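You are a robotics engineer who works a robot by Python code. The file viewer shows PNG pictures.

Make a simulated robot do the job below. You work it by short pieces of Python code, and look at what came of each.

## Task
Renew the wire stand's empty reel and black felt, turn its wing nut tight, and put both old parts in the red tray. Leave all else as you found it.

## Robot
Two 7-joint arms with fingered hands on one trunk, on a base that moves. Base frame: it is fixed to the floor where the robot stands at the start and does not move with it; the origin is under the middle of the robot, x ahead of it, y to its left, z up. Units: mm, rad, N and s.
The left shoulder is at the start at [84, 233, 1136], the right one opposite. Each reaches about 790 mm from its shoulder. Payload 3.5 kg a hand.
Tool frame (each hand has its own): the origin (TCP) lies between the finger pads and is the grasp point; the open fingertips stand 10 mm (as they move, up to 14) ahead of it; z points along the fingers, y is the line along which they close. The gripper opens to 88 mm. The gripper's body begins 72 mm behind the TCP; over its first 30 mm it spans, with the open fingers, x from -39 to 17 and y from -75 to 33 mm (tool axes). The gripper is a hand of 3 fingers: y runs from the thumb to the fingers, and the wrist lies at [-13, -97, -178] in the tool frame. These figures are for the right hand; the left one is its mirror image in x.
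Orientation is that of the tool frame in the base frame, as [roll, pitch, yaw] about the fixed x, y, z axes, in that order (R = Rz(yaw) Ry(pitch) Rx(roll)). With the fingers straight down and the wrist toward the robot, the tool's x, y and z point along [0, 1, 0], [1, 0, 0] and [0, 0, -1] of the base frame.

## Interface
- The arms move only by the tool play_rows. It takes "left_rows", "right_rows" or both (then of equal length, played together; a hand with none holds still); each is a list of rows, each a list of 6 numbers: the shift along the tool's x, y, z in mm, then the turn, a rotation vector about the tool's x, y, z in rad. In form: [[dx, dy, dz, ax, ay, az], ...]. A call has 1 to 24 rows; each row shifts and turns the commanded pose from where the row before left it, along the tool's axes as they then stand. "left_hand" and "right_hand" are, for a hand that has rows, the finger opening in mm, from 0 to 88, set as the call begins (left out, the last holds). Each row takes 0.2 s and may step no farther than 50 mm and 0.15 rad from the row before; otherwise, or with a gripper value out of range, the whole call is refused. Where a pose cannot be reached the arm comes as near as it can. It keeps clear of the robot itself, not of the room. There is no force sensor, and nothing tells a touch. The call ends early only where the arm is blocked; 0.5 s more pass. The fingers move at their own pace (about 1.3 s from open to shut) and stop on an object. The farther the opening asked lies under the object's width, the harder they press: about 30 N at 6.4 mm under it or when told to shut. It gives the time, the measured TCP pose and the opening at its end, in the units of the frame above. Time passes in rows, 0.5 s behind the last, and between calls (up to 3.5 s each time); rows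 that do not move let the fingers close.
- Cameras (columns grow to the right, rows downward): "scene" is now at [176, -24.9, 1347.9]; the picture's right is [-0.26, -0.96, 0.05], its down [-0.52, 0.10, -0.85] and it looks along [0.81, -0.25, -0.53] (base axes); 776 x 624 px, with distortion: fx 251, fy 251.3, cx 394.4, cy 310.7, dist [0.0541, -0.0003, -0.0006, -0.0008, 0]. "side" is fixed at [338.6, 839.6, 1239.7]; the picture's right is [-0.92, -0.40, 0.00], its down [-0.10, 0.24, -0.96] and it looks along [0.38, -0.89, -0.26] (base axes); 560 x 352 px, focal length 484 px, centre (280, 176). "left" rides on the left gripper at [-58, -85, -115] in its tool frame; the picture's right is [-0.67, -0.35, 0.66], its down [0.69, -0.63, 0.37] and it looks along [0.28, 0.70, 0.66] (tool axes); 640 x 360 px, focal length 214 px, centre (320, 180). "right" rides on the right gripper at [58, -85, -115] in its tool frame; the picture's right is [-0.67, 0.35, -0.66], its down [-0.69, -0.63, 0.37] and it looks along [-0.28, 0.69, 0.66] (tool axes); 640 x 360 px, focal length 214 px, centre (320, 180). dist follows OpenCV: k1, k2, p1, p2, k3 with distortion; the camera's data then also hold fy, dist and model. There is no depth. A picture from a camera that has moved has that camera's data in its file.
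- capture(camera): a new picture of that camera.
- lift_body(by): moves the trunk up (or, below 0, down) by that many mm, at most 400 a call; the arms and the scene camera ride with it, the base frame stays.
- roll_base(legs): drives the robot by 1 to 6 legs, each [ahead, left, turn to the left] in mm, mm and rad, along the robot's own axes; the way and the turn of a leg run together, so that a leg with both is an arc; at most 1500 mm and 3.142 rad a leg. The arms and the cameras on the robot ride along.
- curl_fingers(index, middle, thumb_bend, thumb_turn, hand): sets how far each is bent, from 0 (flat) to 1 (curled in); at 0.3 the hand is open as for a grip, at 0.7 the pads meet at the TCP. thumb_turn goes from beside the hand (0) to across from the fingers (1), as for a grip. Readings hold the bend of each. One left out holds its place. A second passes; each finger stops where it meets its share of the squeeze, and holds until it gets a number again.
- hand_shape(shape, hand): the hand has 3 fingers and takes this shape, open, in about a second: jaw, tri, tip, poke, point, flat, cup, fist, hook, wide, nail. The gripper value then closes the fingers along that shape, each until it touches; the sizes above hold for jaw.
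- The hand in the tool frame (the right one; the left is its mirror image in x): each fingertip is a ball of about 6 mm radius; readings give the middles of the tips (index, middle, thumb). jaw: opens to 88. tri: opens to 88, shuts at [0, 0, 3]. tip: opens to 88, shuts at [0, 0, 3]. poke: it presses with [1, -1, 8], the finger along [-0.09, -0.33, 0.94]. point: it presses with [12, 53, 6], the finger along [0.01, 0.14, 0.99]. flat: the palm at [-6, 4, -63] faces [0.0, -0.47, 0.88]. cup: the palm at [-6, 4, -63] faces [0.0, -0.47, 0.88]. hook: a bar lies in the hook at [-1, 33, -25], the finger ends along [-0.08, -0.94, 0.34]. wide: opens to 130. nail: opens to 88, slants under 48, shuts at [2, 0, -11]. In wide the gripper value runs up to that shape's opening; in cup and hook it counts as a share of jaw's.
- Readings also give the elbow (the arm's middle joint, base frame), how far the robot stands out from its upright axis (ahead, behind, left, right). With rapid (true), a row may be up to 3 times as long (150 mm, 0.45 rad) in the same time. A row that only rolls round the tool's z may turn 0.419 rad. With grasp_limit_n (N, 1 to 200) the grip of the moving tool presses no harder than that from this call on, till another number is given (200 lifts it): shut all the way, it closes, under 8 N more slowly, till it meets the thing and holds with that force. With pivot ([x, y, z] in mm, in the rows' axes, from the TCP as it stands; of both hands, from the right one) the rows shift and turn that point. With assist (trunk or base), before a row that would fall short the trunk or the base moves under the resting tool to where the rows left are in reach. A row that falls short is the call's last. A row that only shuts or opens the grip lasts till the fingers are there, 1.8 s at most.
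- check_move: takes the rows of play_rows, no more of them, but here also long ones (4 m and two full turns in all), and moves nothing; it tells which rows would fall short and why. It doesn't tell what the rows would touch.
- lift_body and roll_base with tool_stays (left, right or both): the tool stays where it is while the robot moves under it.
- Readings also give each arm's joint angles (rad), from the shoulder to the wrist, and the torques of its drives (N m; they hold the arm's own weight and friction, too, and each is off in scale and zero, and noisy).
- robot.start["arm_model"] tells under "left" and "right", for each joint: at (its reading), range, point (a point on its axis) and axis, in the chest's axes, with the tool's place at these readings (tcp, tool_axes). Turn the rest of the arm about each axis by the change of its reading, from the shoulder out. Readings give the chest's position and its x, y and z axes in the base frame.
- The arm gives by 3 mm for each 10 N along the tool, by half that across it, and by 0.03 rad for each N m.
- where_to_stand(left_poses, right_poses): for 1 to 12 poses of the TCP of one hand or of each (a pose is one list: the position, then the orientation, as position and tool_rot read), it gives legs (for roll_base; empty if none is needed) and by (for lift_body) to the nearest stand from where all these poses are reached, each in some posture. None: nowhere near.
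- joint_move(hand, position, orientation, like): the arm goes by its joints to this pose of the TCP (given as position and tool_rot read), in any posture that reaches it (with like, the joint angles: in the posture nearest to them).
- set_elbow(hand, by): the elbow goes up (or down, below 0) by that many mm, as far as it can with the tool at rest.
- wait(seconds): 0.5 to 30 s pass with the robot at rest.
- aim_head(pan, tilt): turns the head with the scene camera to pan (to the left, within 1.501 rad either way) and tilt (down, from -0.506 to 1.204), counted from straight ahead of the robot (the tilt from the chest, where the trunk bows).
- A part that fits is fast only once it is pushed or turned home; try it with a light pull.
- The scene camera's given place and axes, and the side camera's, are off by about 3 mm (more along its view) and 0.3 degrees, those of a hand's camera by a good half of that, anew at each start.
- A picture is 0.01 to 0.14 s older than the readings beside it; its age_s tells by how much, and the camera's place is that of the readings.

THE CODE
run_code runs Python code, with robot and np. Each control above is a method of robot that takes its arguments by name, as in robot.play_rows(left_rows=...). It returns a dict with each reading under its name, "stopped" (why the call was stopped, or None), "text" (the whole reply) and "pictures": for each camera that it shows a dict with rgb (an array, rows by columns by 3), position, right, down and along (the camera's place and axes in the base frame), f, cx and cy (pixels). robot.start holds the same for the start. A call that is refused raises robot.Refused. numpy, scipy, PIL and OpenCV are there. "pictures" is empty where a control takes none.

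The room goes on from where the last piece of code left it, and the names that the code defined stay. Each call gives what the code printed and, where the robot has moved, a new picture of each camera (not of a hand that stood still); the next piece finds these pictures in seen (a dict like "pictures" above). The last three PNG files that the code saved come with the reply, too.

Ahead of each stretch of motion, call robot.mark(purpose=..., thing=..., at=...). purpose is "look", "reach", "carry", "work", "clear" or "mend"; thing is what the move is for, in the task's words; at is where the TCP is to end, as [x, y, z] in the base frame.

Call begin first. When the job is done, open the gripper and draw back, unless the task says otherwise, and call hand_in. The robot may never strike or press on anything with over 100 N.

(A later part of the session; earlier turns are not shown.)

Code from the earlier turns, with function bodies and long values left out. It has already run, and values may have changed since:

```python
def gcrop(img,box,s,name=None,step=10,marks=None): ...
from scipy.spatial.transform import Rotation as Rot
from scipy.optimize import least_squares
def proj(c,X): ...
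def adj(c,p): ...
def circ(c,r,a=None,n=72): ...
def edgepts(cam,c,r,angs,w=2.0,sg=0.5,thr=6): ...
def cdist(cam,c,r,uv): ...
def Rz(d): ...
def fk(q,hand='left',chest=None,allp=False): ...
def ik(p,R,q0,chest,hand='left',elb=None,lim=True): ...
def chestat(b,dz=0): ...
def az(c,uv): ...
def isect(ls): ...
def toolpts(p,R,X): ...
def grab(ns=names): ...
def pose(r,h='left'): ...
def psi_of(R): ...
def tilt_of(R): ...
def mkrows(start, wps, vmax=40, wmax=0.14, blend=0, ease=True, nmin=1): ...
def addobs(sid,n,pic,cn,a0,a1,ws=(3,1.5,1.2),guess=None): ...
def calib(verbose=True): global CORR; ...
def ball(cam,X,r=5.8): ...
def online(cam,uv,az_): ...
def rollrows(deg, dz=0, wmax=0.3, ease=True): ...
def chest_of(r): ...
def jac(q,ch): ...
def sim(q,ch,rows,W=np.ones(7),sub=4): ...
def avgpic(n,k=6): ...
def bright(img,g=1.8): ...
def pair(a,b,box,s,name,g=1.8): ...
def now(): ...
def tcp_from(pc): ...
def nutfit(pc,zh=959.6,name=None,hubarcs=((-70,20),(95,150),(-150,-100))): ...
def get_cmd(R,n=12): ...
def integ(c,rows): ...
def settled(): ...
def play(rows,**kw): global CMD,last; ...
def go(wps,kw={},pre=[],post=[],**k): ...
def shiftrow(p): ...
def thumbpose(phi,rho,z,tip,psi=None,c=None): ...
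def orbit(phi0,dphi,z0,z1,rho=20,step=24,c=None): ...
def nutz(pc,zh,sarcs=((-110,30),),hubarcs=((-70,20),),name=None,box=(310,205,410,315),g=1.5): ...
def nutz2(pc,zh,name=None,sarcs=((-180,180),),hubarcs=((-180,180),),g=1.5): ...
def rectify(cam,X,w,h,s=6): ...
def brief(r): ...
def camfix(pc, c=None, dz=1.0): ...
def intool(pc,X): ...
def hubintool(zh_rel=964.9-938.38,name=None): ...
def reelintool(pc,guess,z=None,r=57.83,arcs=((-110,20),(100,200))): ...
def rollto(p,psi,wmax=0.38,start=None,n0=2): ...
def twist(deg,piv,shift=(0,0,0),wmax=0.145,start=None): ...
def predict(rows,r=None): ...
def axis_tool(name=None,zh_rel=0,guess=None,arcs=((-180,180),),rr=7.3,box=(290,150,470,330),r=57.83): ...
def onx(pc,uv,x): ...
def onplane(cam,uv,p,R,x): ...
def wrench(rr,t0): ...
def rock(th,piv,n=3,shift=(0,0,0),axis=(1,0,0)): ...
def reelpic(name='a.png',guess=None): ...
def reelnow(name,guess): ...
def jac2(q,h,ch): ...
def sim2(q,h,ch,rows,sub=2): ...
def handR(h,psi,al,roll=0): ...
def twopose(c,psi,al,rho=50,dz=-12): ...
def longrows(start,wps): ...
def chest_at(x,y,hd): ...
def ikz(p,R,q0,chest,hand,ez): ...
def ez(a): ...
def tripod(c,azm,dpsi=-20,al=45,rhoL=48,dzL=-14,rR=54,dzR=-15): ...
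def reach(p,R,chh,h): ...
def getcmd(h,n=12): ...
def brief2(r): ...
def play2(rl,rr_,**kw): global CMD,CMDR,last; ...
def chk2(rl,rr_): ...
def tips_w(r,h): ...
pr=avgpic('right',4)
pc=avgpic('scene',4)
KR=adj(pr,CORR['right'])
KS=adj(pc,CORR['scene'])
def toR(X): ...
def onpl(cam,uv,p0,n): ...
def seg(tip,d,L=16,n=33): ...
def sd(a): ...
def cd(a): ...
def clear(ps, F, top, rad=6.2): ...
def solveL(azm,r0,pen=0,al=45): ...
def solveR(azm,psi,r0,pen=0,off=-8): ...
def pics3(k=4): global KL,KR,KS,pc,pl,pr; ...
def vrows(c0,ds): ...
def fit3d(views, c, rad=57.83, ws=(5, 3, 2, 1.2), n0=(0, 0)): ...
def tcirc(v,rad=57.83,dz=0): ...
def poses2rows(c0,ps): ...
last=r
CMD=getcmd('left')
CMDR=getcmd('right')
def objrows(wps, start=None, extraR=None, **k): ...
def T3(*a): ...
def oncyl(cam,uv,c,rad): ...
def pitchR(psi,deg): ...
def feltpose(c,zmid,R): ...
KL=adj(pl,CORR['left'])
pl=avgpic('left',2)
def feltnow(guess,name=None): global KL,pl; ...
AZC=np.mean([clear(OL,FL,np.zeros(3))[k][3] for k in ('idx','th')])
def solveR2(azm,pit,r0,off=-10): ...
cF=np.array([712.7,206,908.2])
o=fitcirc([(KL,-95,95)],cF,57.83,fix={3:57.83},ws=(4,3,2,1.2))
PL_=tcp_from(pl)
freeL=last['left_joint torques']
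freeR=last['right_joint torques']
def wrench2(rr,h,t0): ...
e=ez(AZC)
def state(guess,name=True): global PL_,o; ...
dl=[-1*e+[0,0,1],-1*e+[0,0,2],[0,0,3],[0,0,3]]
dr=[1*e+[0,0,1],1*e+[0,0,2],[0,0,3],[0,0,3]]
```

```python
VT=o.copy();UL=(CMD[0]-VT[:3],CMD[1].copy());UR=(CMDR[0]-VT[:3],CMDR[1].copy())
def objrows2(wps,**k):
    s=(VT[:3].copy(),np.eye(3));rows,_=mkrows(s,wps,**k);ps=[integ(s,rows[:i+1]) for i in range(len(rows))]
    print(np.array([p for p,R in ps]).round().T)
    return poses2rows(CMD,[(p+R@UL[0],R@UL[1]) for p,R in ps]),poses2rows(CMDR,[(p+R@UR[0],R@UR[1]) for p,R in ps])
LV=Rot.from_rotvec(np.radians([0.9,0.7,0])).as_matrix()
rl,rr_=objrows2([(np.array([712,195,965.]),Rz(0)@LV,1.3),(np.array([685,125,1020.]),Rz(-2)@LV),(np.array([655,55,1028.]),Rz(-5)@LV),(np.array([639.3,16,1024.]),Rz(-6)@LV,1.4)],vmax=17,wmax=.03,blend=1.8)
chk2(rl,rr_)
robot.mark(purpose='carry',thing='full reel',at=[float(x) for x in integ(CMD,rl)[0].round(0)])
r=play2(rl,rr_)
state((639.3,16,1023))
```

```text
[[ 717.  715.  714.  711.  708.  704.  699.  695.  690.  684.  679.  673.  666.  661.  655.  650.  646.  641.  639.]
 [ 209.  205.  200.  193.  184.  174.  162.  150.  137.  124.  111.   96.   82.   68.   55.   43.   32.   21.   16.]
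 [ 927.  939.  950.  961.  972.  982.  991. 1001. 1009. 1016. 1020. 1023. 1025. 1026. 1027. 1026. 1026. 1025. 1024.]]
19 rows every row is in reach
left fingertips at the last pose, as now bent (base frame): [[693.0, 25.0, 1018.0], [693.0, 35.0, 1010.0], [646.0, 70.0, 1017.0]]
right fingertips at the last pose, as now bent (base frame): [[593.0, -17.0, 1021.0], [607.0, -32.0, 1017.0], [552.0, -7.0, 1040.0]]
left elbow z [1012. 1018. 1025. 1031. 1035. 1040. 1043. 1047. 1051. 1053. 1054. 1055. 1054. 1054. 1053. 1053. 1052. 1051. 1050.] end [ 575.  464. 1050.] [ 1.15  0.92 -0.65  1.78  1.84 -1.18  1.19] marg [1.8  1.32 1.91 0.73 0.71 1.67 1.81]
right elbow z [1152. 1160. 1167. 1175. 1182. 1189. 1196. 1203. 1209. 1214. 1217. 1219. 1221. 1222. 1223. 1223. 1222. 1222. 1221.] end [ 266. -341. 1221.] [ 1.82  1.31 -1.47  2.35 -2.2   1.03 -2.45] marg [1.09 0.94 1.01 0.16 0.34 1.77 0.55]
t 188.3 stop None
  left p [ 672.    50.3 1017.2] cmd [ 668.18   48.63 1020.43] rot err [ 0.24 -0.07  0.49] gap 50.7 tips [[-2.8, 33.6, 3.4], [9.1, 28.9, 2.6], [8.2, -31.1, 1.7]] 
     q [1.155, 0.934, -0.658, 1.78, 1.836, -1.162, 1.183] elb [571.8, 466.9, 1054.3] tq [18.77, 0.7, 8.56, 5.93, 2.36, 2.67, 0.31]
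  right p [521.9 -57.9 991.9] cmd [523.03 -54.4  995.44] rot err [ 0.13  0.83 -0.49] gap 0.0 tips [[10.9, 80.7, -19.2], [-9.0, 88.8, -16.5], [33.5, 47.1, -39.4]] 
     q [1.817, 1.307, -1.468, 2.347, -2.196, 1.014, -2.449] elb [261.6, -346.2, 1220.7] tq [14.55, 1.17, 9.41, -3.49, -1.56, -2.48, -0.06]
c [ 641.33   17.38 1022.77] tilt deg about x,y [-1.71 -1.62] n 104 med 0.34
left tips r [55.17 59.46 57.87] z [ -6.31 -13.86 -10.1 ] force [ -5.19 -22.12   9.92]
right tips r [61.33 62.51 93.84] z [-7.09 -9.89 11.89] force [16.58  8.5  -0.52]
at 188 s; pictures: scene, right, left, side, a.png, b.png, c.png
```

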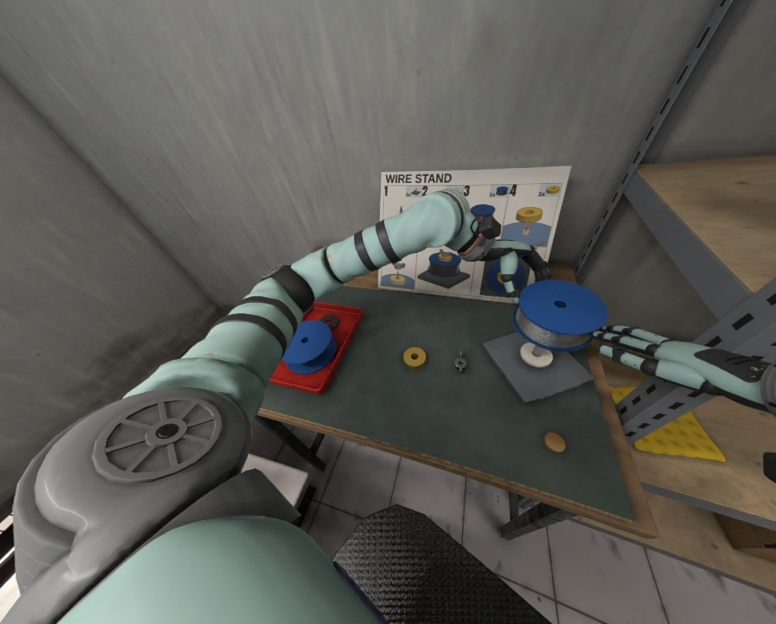

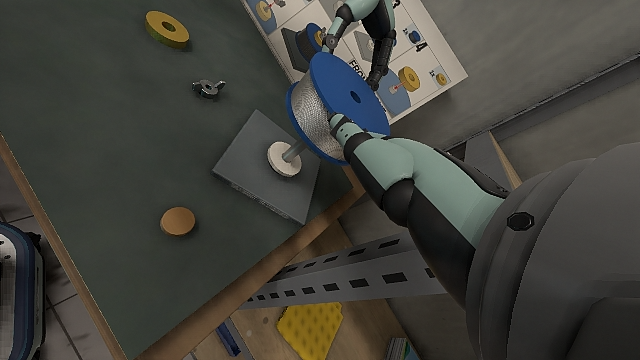

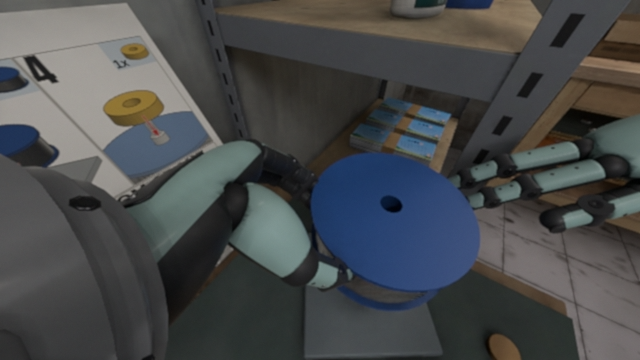

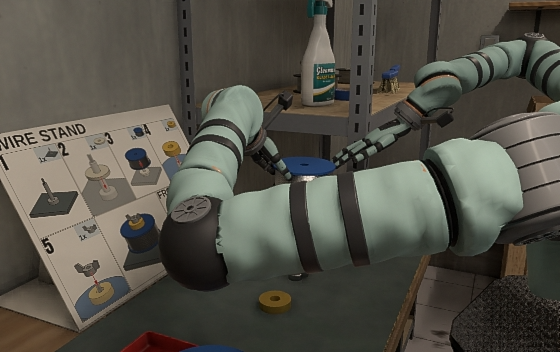

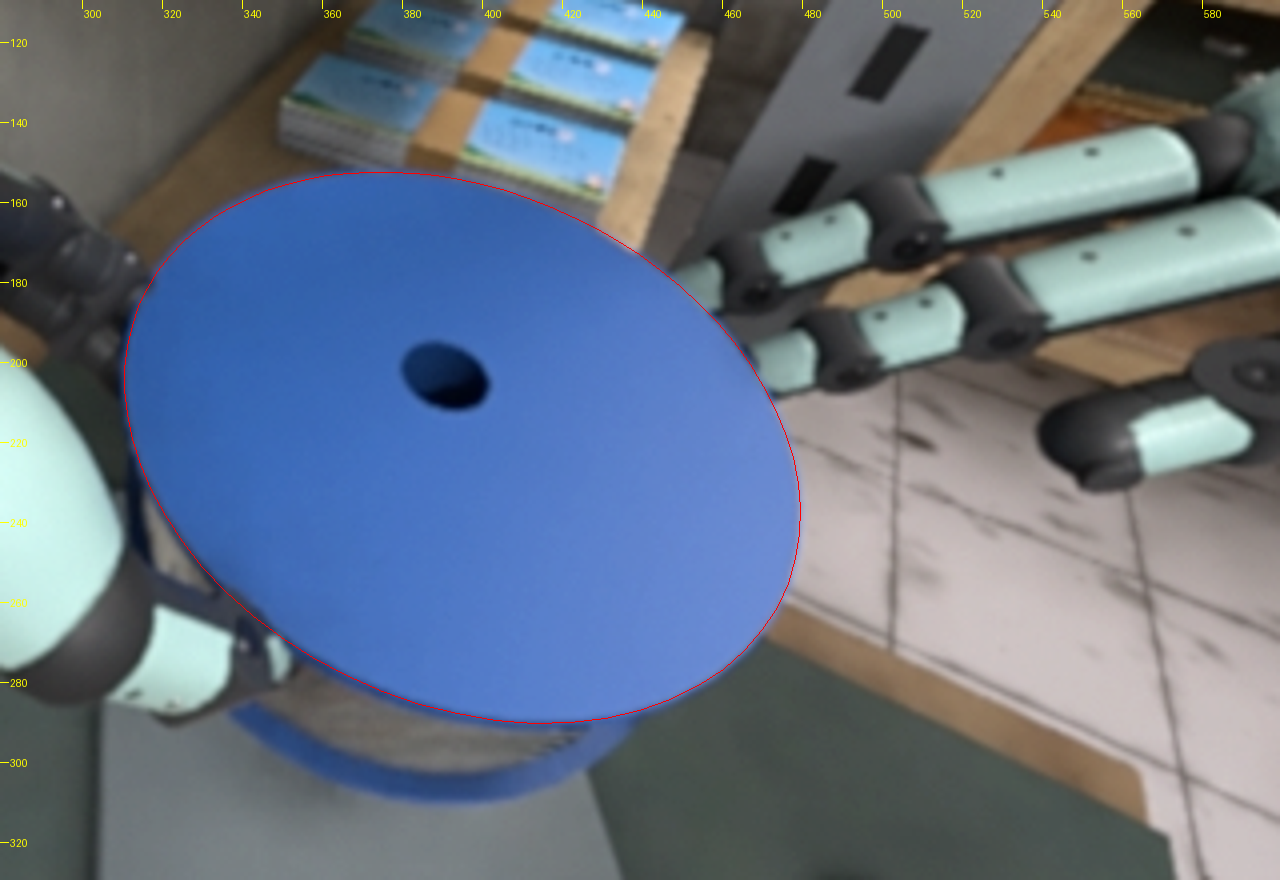

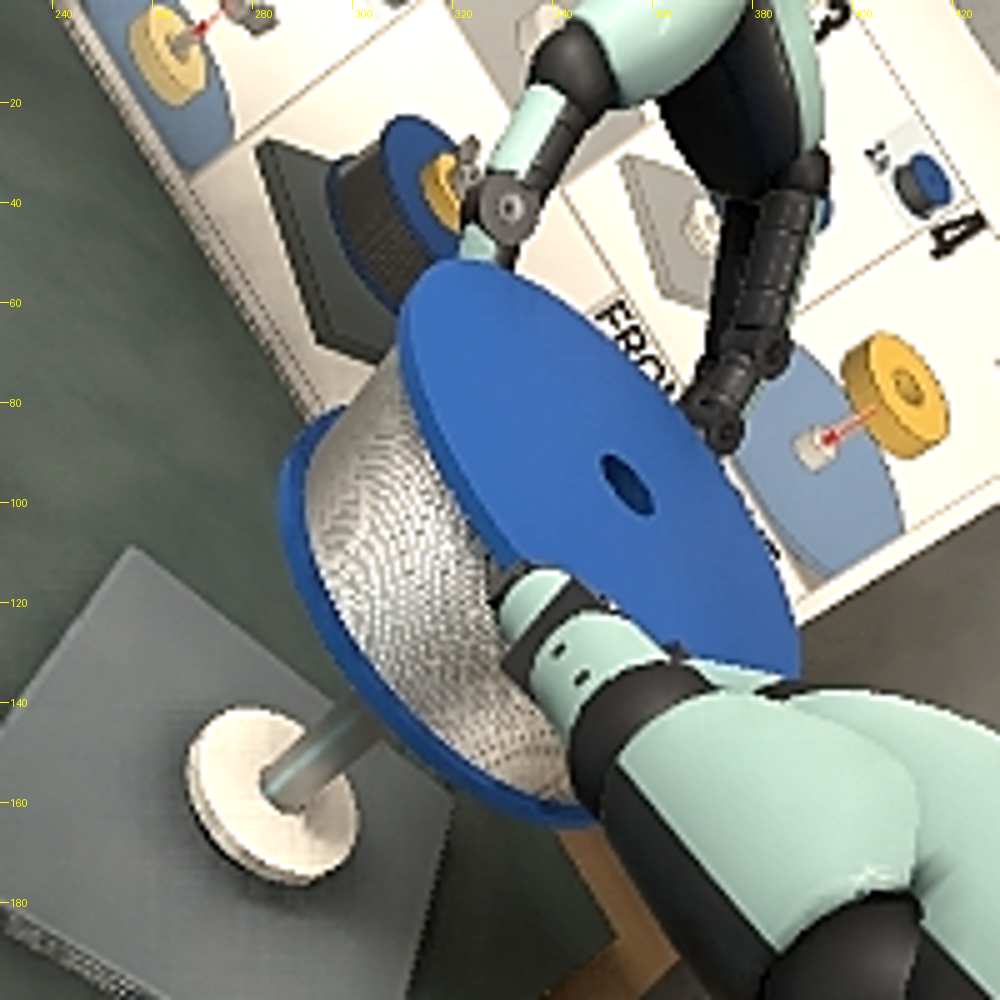

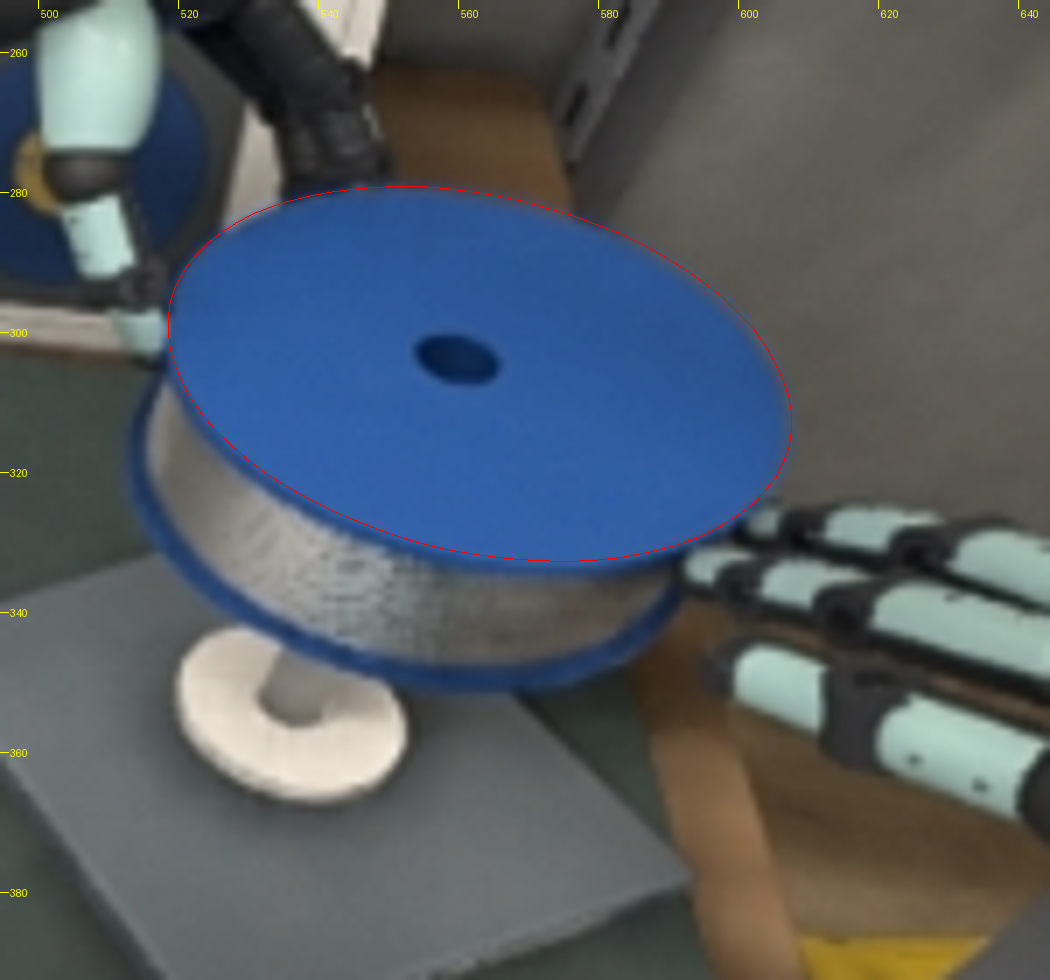

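```python
def loc(cam,c,rv):
    Rt=Rot.from_rotvec([rv[0],rv[1],0]).as_matrix();c2=dict(cam);c2['position']=Rt.T@(cam['position']-c)
    for k in('right','down','along'): c2[k]=Rt.T@cam[k]
    return c2
def bundle(v0,f0,spec,ws=(2.5,1.6,1.2),H=45.8,draw=True):
    cams={'L':KL,'R':KR,'S':KS};nm=list(cams)
    x=np.r_[v0,f0,np.zeros(18)]
    def cam_(x,k): i=nm.index(k);return adj(cams[k],x[7+6*i:13+6*i])
    def geom(x,k,what):
        cm=cam_(x,k)
        if what=='felt': return cm,np.r_[x[5:7],892.3],27.2
        c2=loc(cm,x[:3],x[3:5]);return (c2,)+{'top':(np.zeros(3),57.83),'bore':(np.zeros(3),7.4),'bot':(np.array([0,0,-H]),57.83)}[what]
    for w in ws:
        E=[]
        for k,what,a0,a1 in spec:
            cm,c,rad=geom(x,k,what);base=np.arctan2(c[1]-cm['position'][1],c[0]-cm['position'][0])
            ep=edgepts(cm,c,rad,base+np.radians(np.arange(a0,a1,4. if rad>10 else 15.)),w,thr=5)
            if ep:E.append((k,what,np.array([q[1] for q in ep])))
        def f(x):
            out=[cdist(*geom(x,k,what),uv) for k,what,uv in E]
            return np.concatenate(out+[x[7:]/np.tile([1,1,1,.003,.003,.003],3)*0.45])
        rs=least_squares(f,x,loss='soft_l1',f_scale=.3,x_scale=np.r_[1,1,1,.02,.02,1,1,np.tile([1,1,1,.003,.003,.003],3)]);x=rs.x
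    Rt=Rot.from_rotvec([x[3],x[4],0]).as_matrix();bot=x[:3]+Rt@[0,0,-H]
    print('top',x[:3],'tilt',np.degrees(x[3:5]),'bottom',bot,'felt',x[5:7],'bottom-felt',bot[:2]-x[5:7],'med %.2f'%np.median(np.abs(rs.fun)),[(k,w,len(u)) for k,w,u in E])
    if draw:
        for k,img,box,fn in (('L',pl,(290,130,510,340),'a.png'),('R',pr,(250,30,410,200),'b.png'),('S',pc,(495,265,625,385),'c.png')):
            mk=[]
            for what in ('top','bore','bot','felt'):
                cm,c,rad=geom(x,k,what);mk.append(proj(cm,circ(c,rad)))
            gcrop(bright(img['rgb'],1.6),box,1000/(box[2]-box[0]),fn,step=20,marks=mk)
    return x
pics3(8)
SPEC=[('L','top',-95,95),('L','bore',-180,180),('L','bot',150,235),('R','top',-60,70),('R','bore',-180,180),('R','bot',120,230),('R','felt',-100,-35),('R','felt',35,100),('S','top',-100,100),('S','bore',-180,180),('S','bot',115,245),('S','felt',-100,-55),('S','felt',55,100)]
xb=bundle(o,[638.7,15.5],SPEC)
```

```text
top [ 640.31   17.2  1023.58] tilt [-1.29 -2.07] bottom [641.97  16.17 977.82] felt [638.71  15.62] bottom-felt [3.25 0.54] med 0.14 [('L', 'top', 48), ('L', 'bore', 24), ('L', 'bot', 18), ('R', 'top', 32), ('R', 'bore', 24), ('R', 'bot', 28), ('R', 'felt', 17), ('R', 'felt', 17), ('S', 'top', 50), ('S', 'bore', 24), ('S', 'bot', 33), ('S', 'felt', 12), ('S', 'felt', 12)]
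at 188 s; pictures: a.png, b.png, c.png
```

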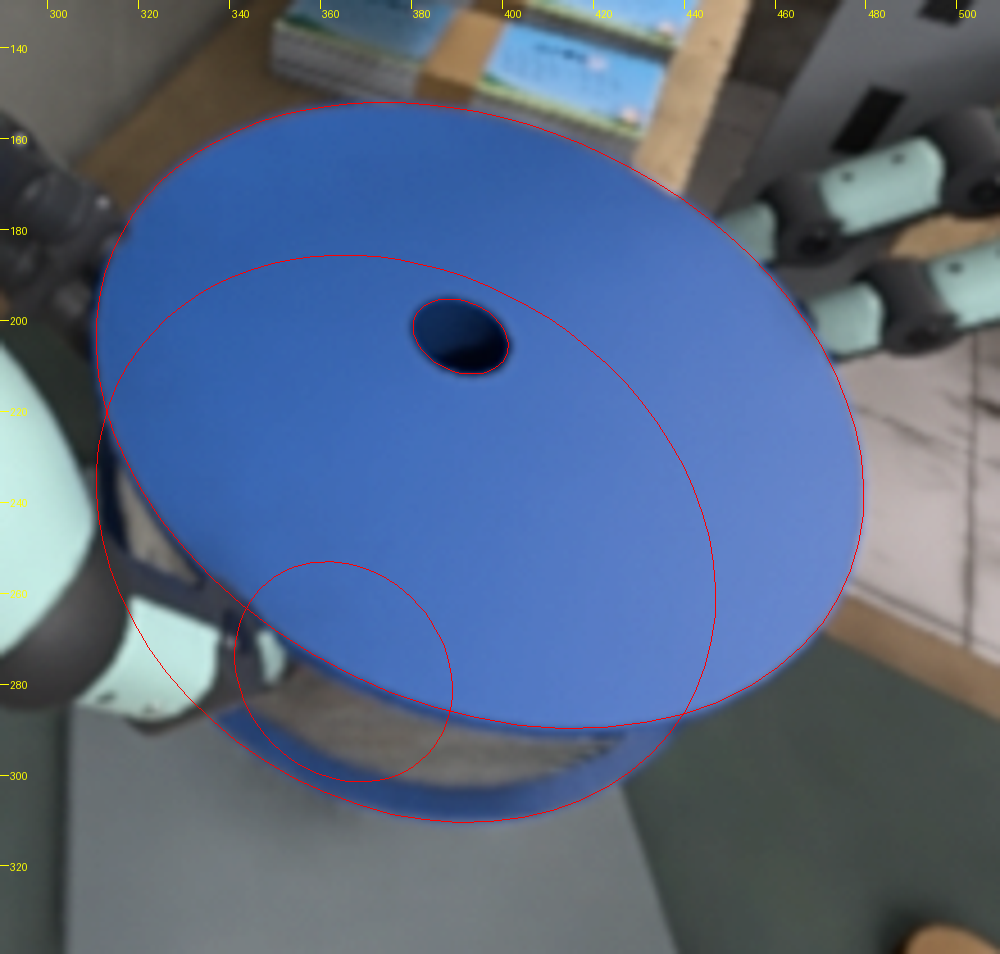

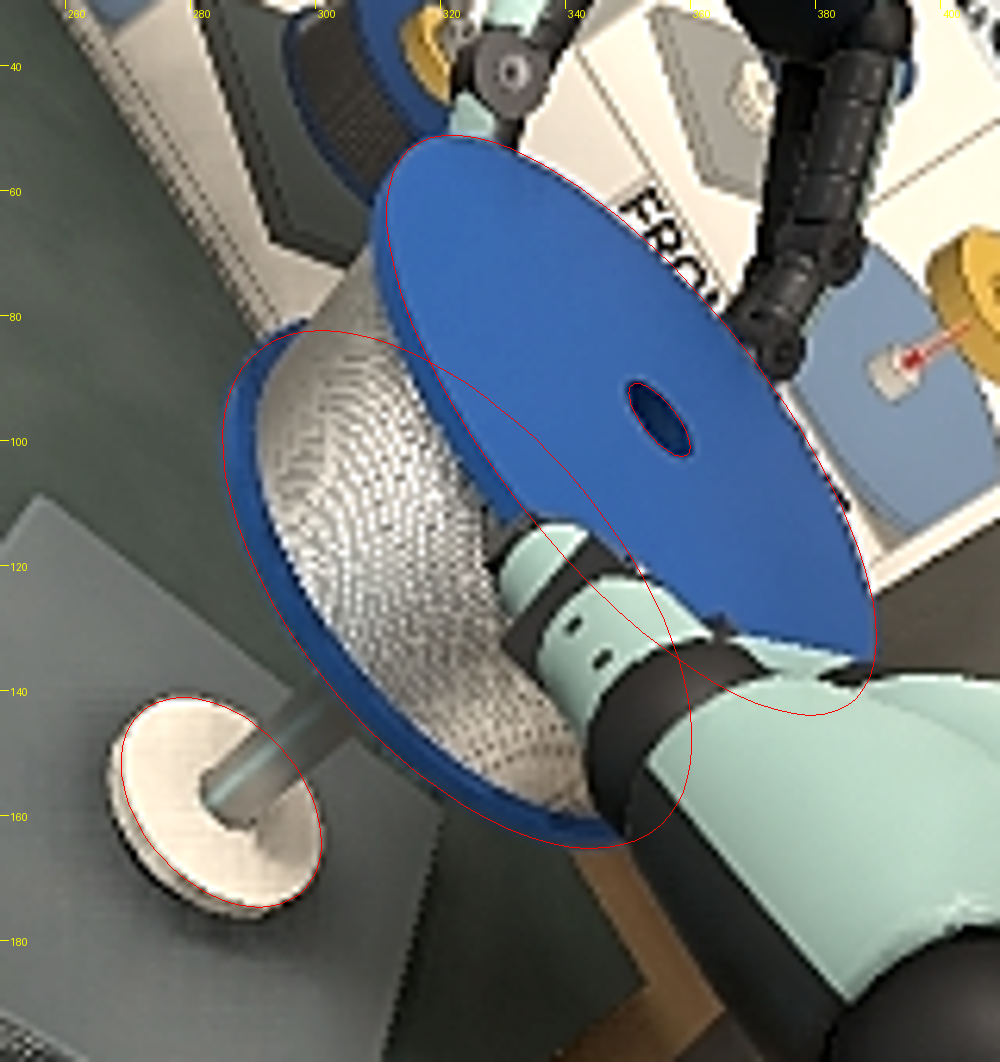

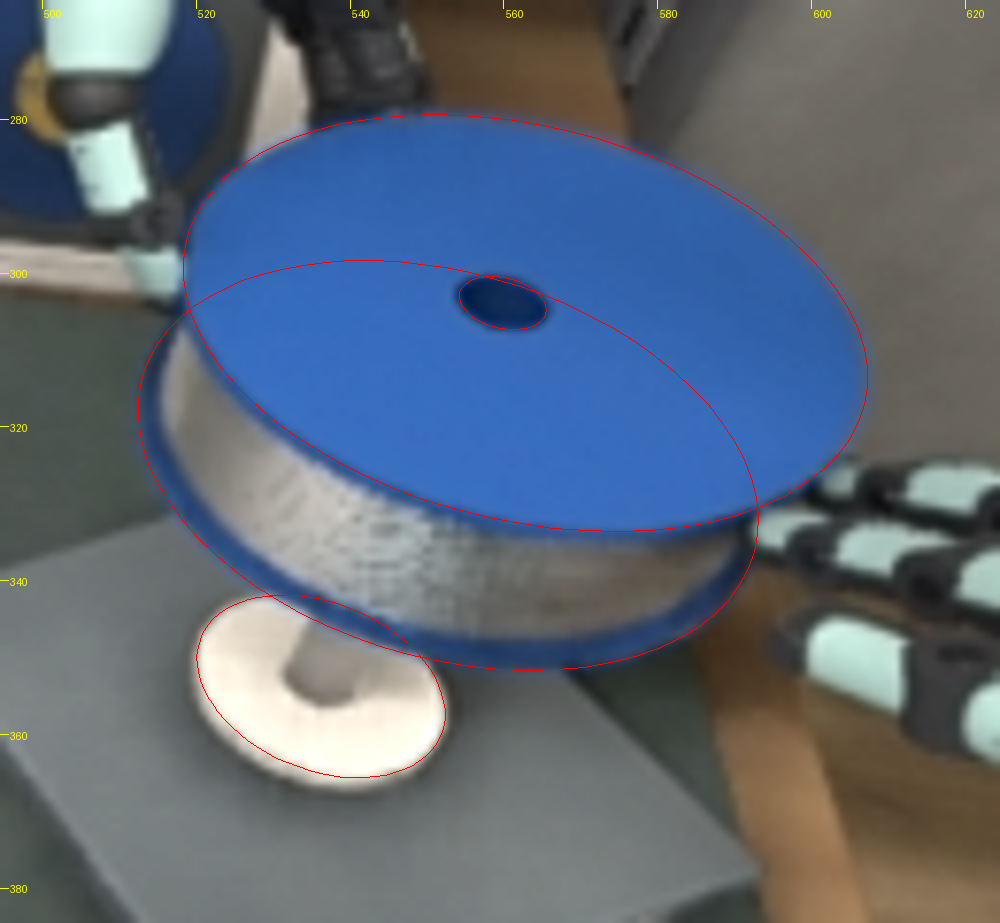

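```python
def rigid(x,target,dzs,gain=1.1,nfix=3):
    top=x[:3];UL_=(CMD[0]-top,CMD[1]);UR_=(CMDR[0]-top,CMDR[1]);ps=[]
    for i,dz_ in enumerate(dzs):
        s=min(1,(i+1)/nfix);Rr=Rot.from_rotvec(-np.r_[x[3:5],0]*gain*s).as_matrix()
        ps.append((top+np.r_[(np.array(target)-top[:2])*s,-dz_],Rr))
    return poses2rows(CMD,[(p+R@UL_[0],R@UL_[1]) for p,R in ps]),poses2rows(CMDR,[(p+R@UR_[0],R@UR_[1]) for p,R in ps])
rl,rr_=rigid(xb,xb[5:7],[1.5,4.5,8,13,18,22])
print(robot.check_move(left_rows=rl,right_rows=rr_)['text'][:60])
robot.mark(purpose='carry',thing='full reel',at=[668.,48.,933.])
r=play2(rl,rr_)
pics3(6)
SPEC2=[s for s in SPEC if not(s[0]=='S' and s[1]=='felt')]+[('S','felt',70,110),('S','felt',-110,-85)]
xb=bundle(np.r_[xb[5:7],xb[2]-22,0,0],xb[5:7],SPEC2,ws=(4,2.5,1.6,1.2))
```

```text
every row is in reach
left fingertips at the last pose, as n
t 190.2 stop None
  left p [669.9  48.9 996. ] cmd [666.45  47.14 998.11] rot err [ 0.23  0.26 -0.01] gap 50.1 tips [[-2.8, 33.6, 3.4], [9.1, 28.9, 2.6], [7.3, -31.7, 1.5]] 
     q [1.129, 0.904, -0.67, 1.754, 1.843, -1.18, 1.175] elb [570.8, 458.2, 1043.3] tq [18.76, 1.3, 8.79, 5.13, 1.97, 2.3, 0.29]
  right p [518.3 -58.  974.7] cmd [520.37 -55.32 976.35] rot err [-0.34  0.48 -0.36] gap 80.6 tips [[10.1, 78.9, -19.1], [-9.6, 86.1, -12.7], [33.5, 47.1, -39.4]] 
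     q [1.77, 1.299, -1.482, 2.339, -2.201, 0.983, -2.447] elb [267.3, -341.5, 1212.7] tq [14.02, 1.6, 8.92, -3.21, -1.26, -2.15, -0.02]
top [ 638.96   16.04 1002.58] tilt [-0.05  0.68] bottom [638.42  16.   956.78] felt [638.56  16.03] bottom-felt [-0.14 -0.03] med 0.13 [('L', 'top', 47), ('L', 'bore', 24), ('L', 'bot', 18), ('R', 'top', 33), ('R', 'bore', 24), ('R', 'bot', 28), ('R', 'felt', 17), ('R', 'felt', 17), ('S', 'top', 48), ('S', 'bore', 24), ('S', 'bot', 32), ('S', 'felt', 10), ('S', 'felt', 7)]
at 190 s; pictures: scene, right, left, side, a.png, b.png, c.png
```

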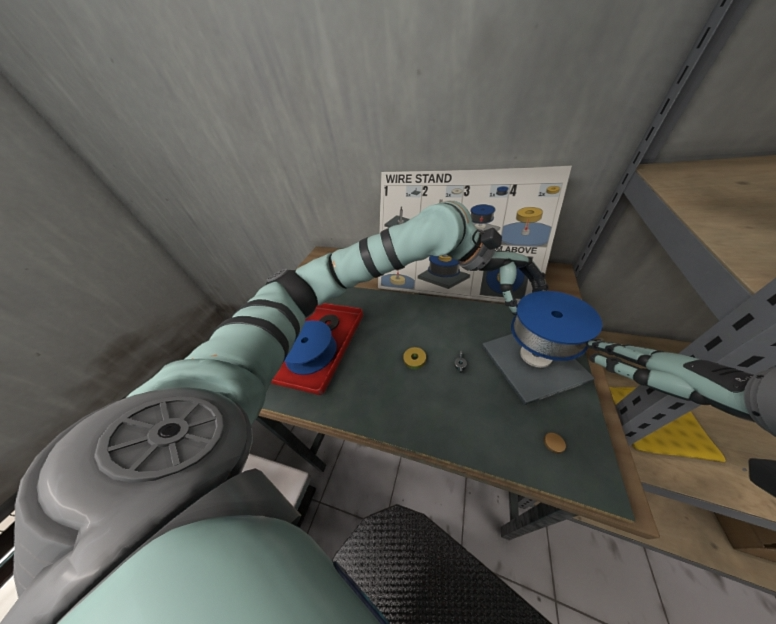

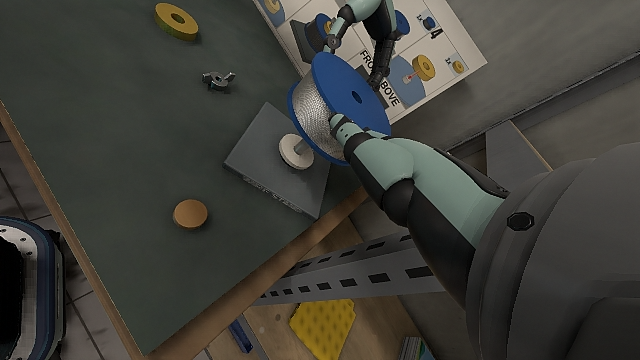

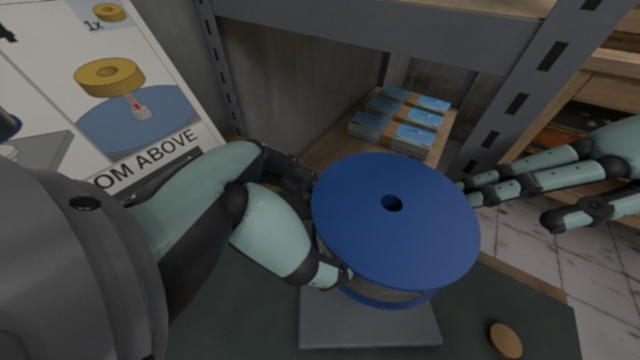

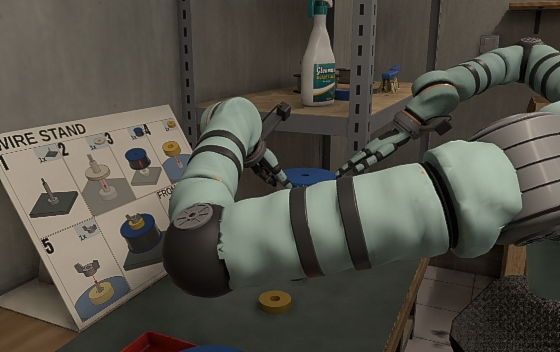

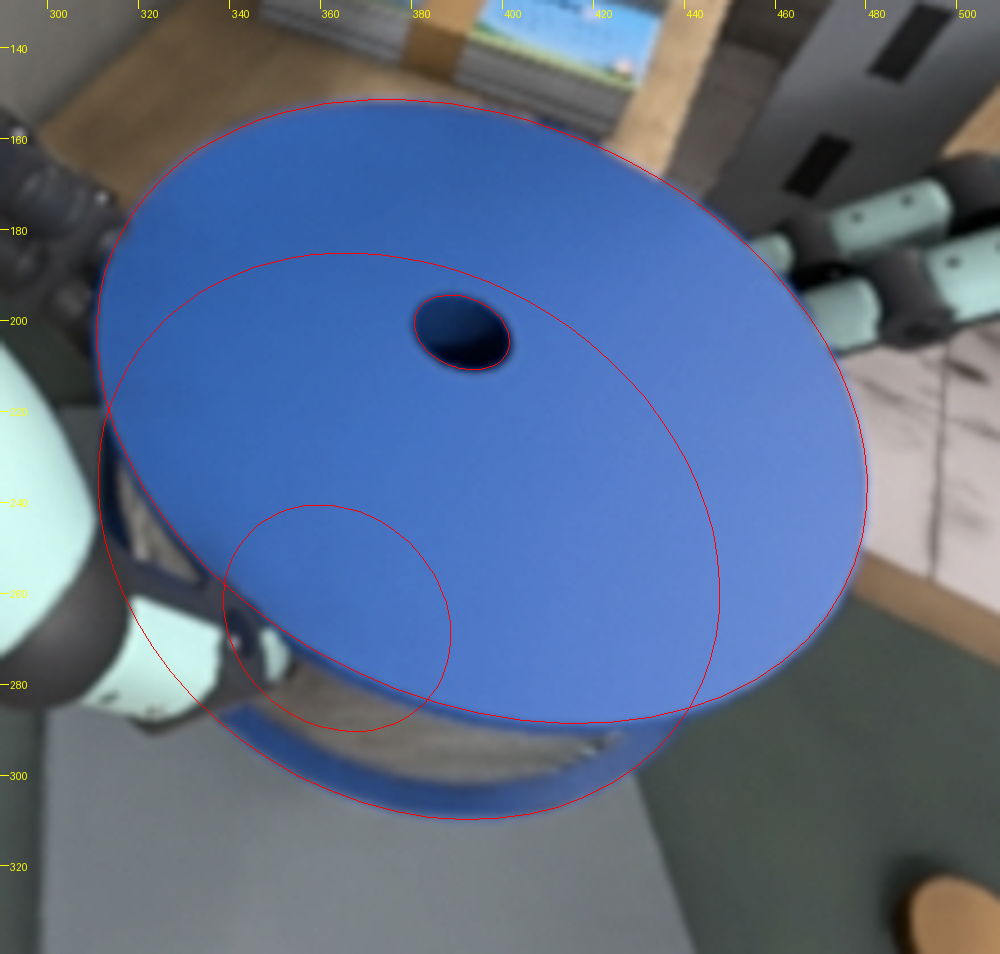

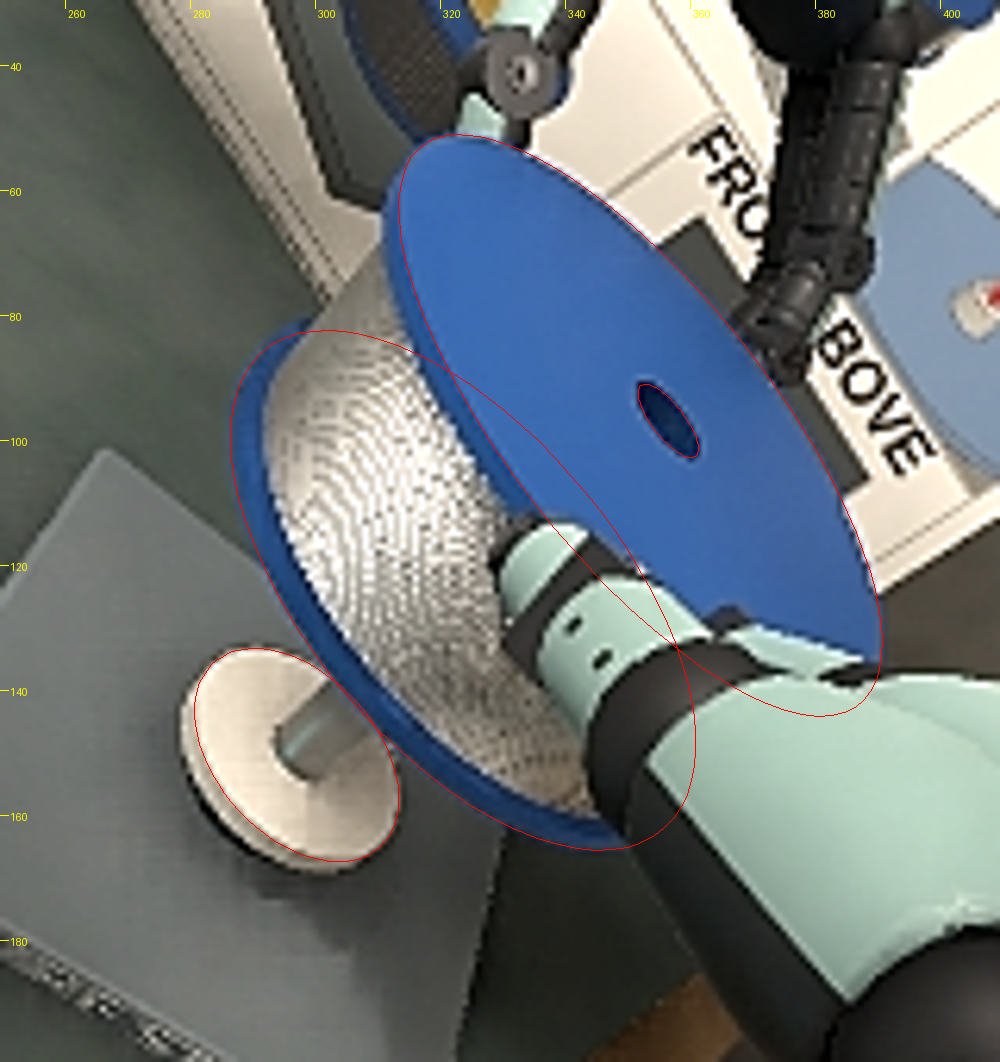

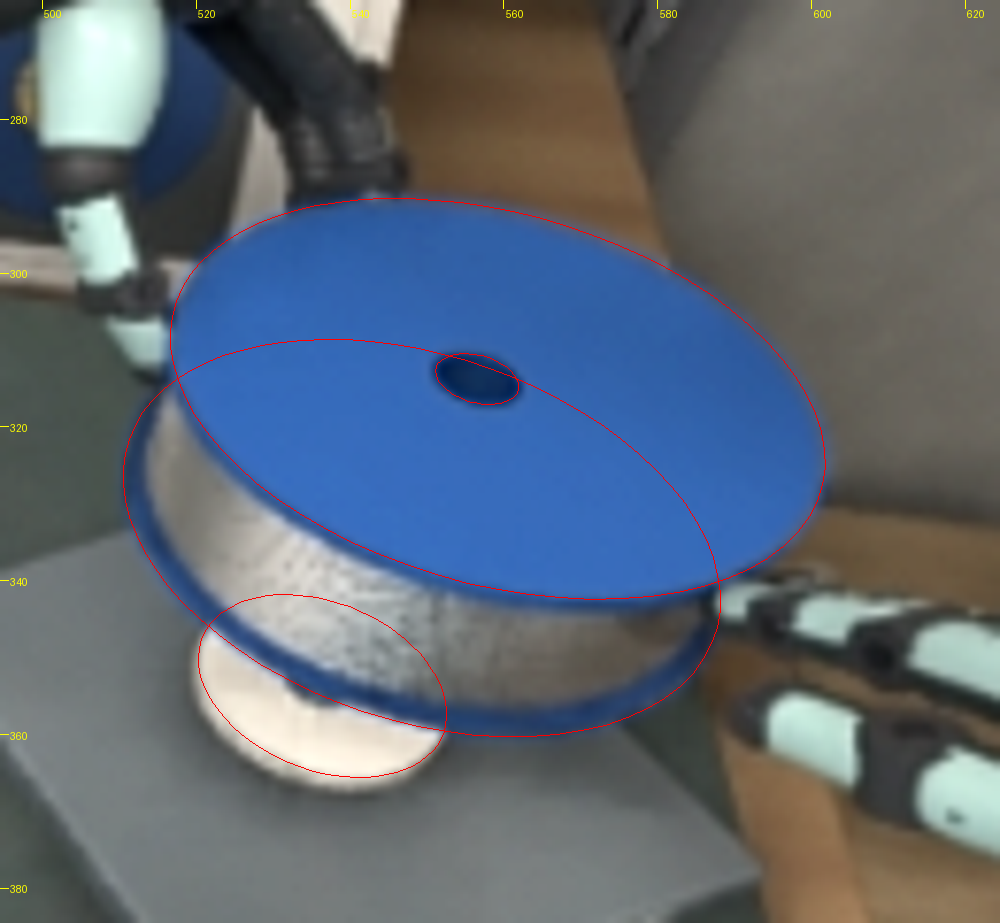

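```python
z0=xb[2]
x_=xb.copy();x_[3:5]*=0.6
rl,rr_=rigid(x_,xb[:2]-[0.2,0],[3,7,10.5,14,17.5,22],gain=1,nfix=2)
r=play2(rl,rr_)
pics3(3)
v=fit3d([(KL,-100,100),(KS,-110,110)],np.r_[xb[:2],z0-22])
if abs(v[2]-(z0-22))<3 and np.degrees(np.hypot(*v[3:5]))<2.5:
    rest=z0-22-938.3+4.5
    fr_=np.array([.1,.16,.18,.18,.15,.1,.07,.04,.02]);ds=[(0,0,-rest*f_) for f_ in fr_]
    print(robot.check_move(left_rows=vrows(CMD,ds),right_rows=vrows(CMDR,ds))['text'][:40])
    r=play2(vrows(CMD,ds),vrows(CMDR,ds))
    state(np.r_[xb[:2],938.4])
```

```text
t 191.8 stop None
  left p [670.7  48.7 973.1] cmd [666.28  47.14 976.32] rot err [0.26 0.04 0.19] gap 51.0 tips [[-2.8, 33.6, 3.4], [9.1, 28.9, 2.6], [7.0, -32.2, 2.2]] 
     q [1.084, 0.888, -0.675, 1.756, 1.794, -1.145, 1.141] elb [567.1, 463.5, 1028.5] tq [18.21, 0.5, 8.13, 5.6, 2.28, 2.36, 0.26]
  right p [518.3 -58.2 951.5] cmd [520.36 -55.3  953.47] rot err [-0.36  0.89 -0.25] gap 80.6 tips [[9.8, 79.4, -20.1], [-9.1, 87.9, -14.8], [33.5, 47.1, -39.4]] 
     q [1.71, 1.276, -1.501, 2.34, -2.297, 0.965, -2.398] elb [269.6, -345.1, 1193.1] tq [14.04, 2.44, 9.53, -1.88, -1.47, -2.21, 0.01]
c [639.07  15.97 980.02] tilt deg about x,y [0.18 0.86] n 105 med 0.20
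every row is in reach
left fingertips at
t 194.1 stop None
  left p [671.4  50.2 929.9] cmd [666.28  47.14 929.54] rot err [ 0.08 -0.13  0.2 ] gap 50.0 tips [[-2.8, 33.6, 3.4], [10.7, 27.7, 3.7], [7.0, -32.2, 2.2]] 
     q [1.004, 0.848, -0.691, 1.723, 1.728, -1.079, 1.054] elb [557.2, 462.1, 1006.8] tq [14.67, 0.02, 4.39, 6.11, 2.04, 1.35, 0.19]
  right p [519.  -57.2 905.7] cmd [520.36 -55.3  906.7 ] rot err [-0.18  0.59 -0.15] gap 0.0 tips [[10.0, 83.3, -23.1], [-8.9, 87.0, -13.1], [33.5, 47.1, -39.4]] 
     q [1.588, 1.227, -1.532, 2.323, -2.482, 0.93, -2.32] elb [281.4, -351.4, 1165.8] tq [13.81, 2.8, 9.17, -1.16, -1.48, -1.99, 0.05]
c [640.38  16.14 937.94] tilt deg about x,y [-0.76  1.57] n 103 med 0.15
left tips r [54.73 58.42 56.97] z [-11.09 -20.27 -11.93] force [ -6.77 -21.73   0.85]
right tips r [59.33 62.93 94.43] z [ -5.75 -16.66  10.58] force [ 7.52  4.54 -1.4 ]
at 194 s; pictures: scene, right, left, side, a.png, b.png, c.png
```

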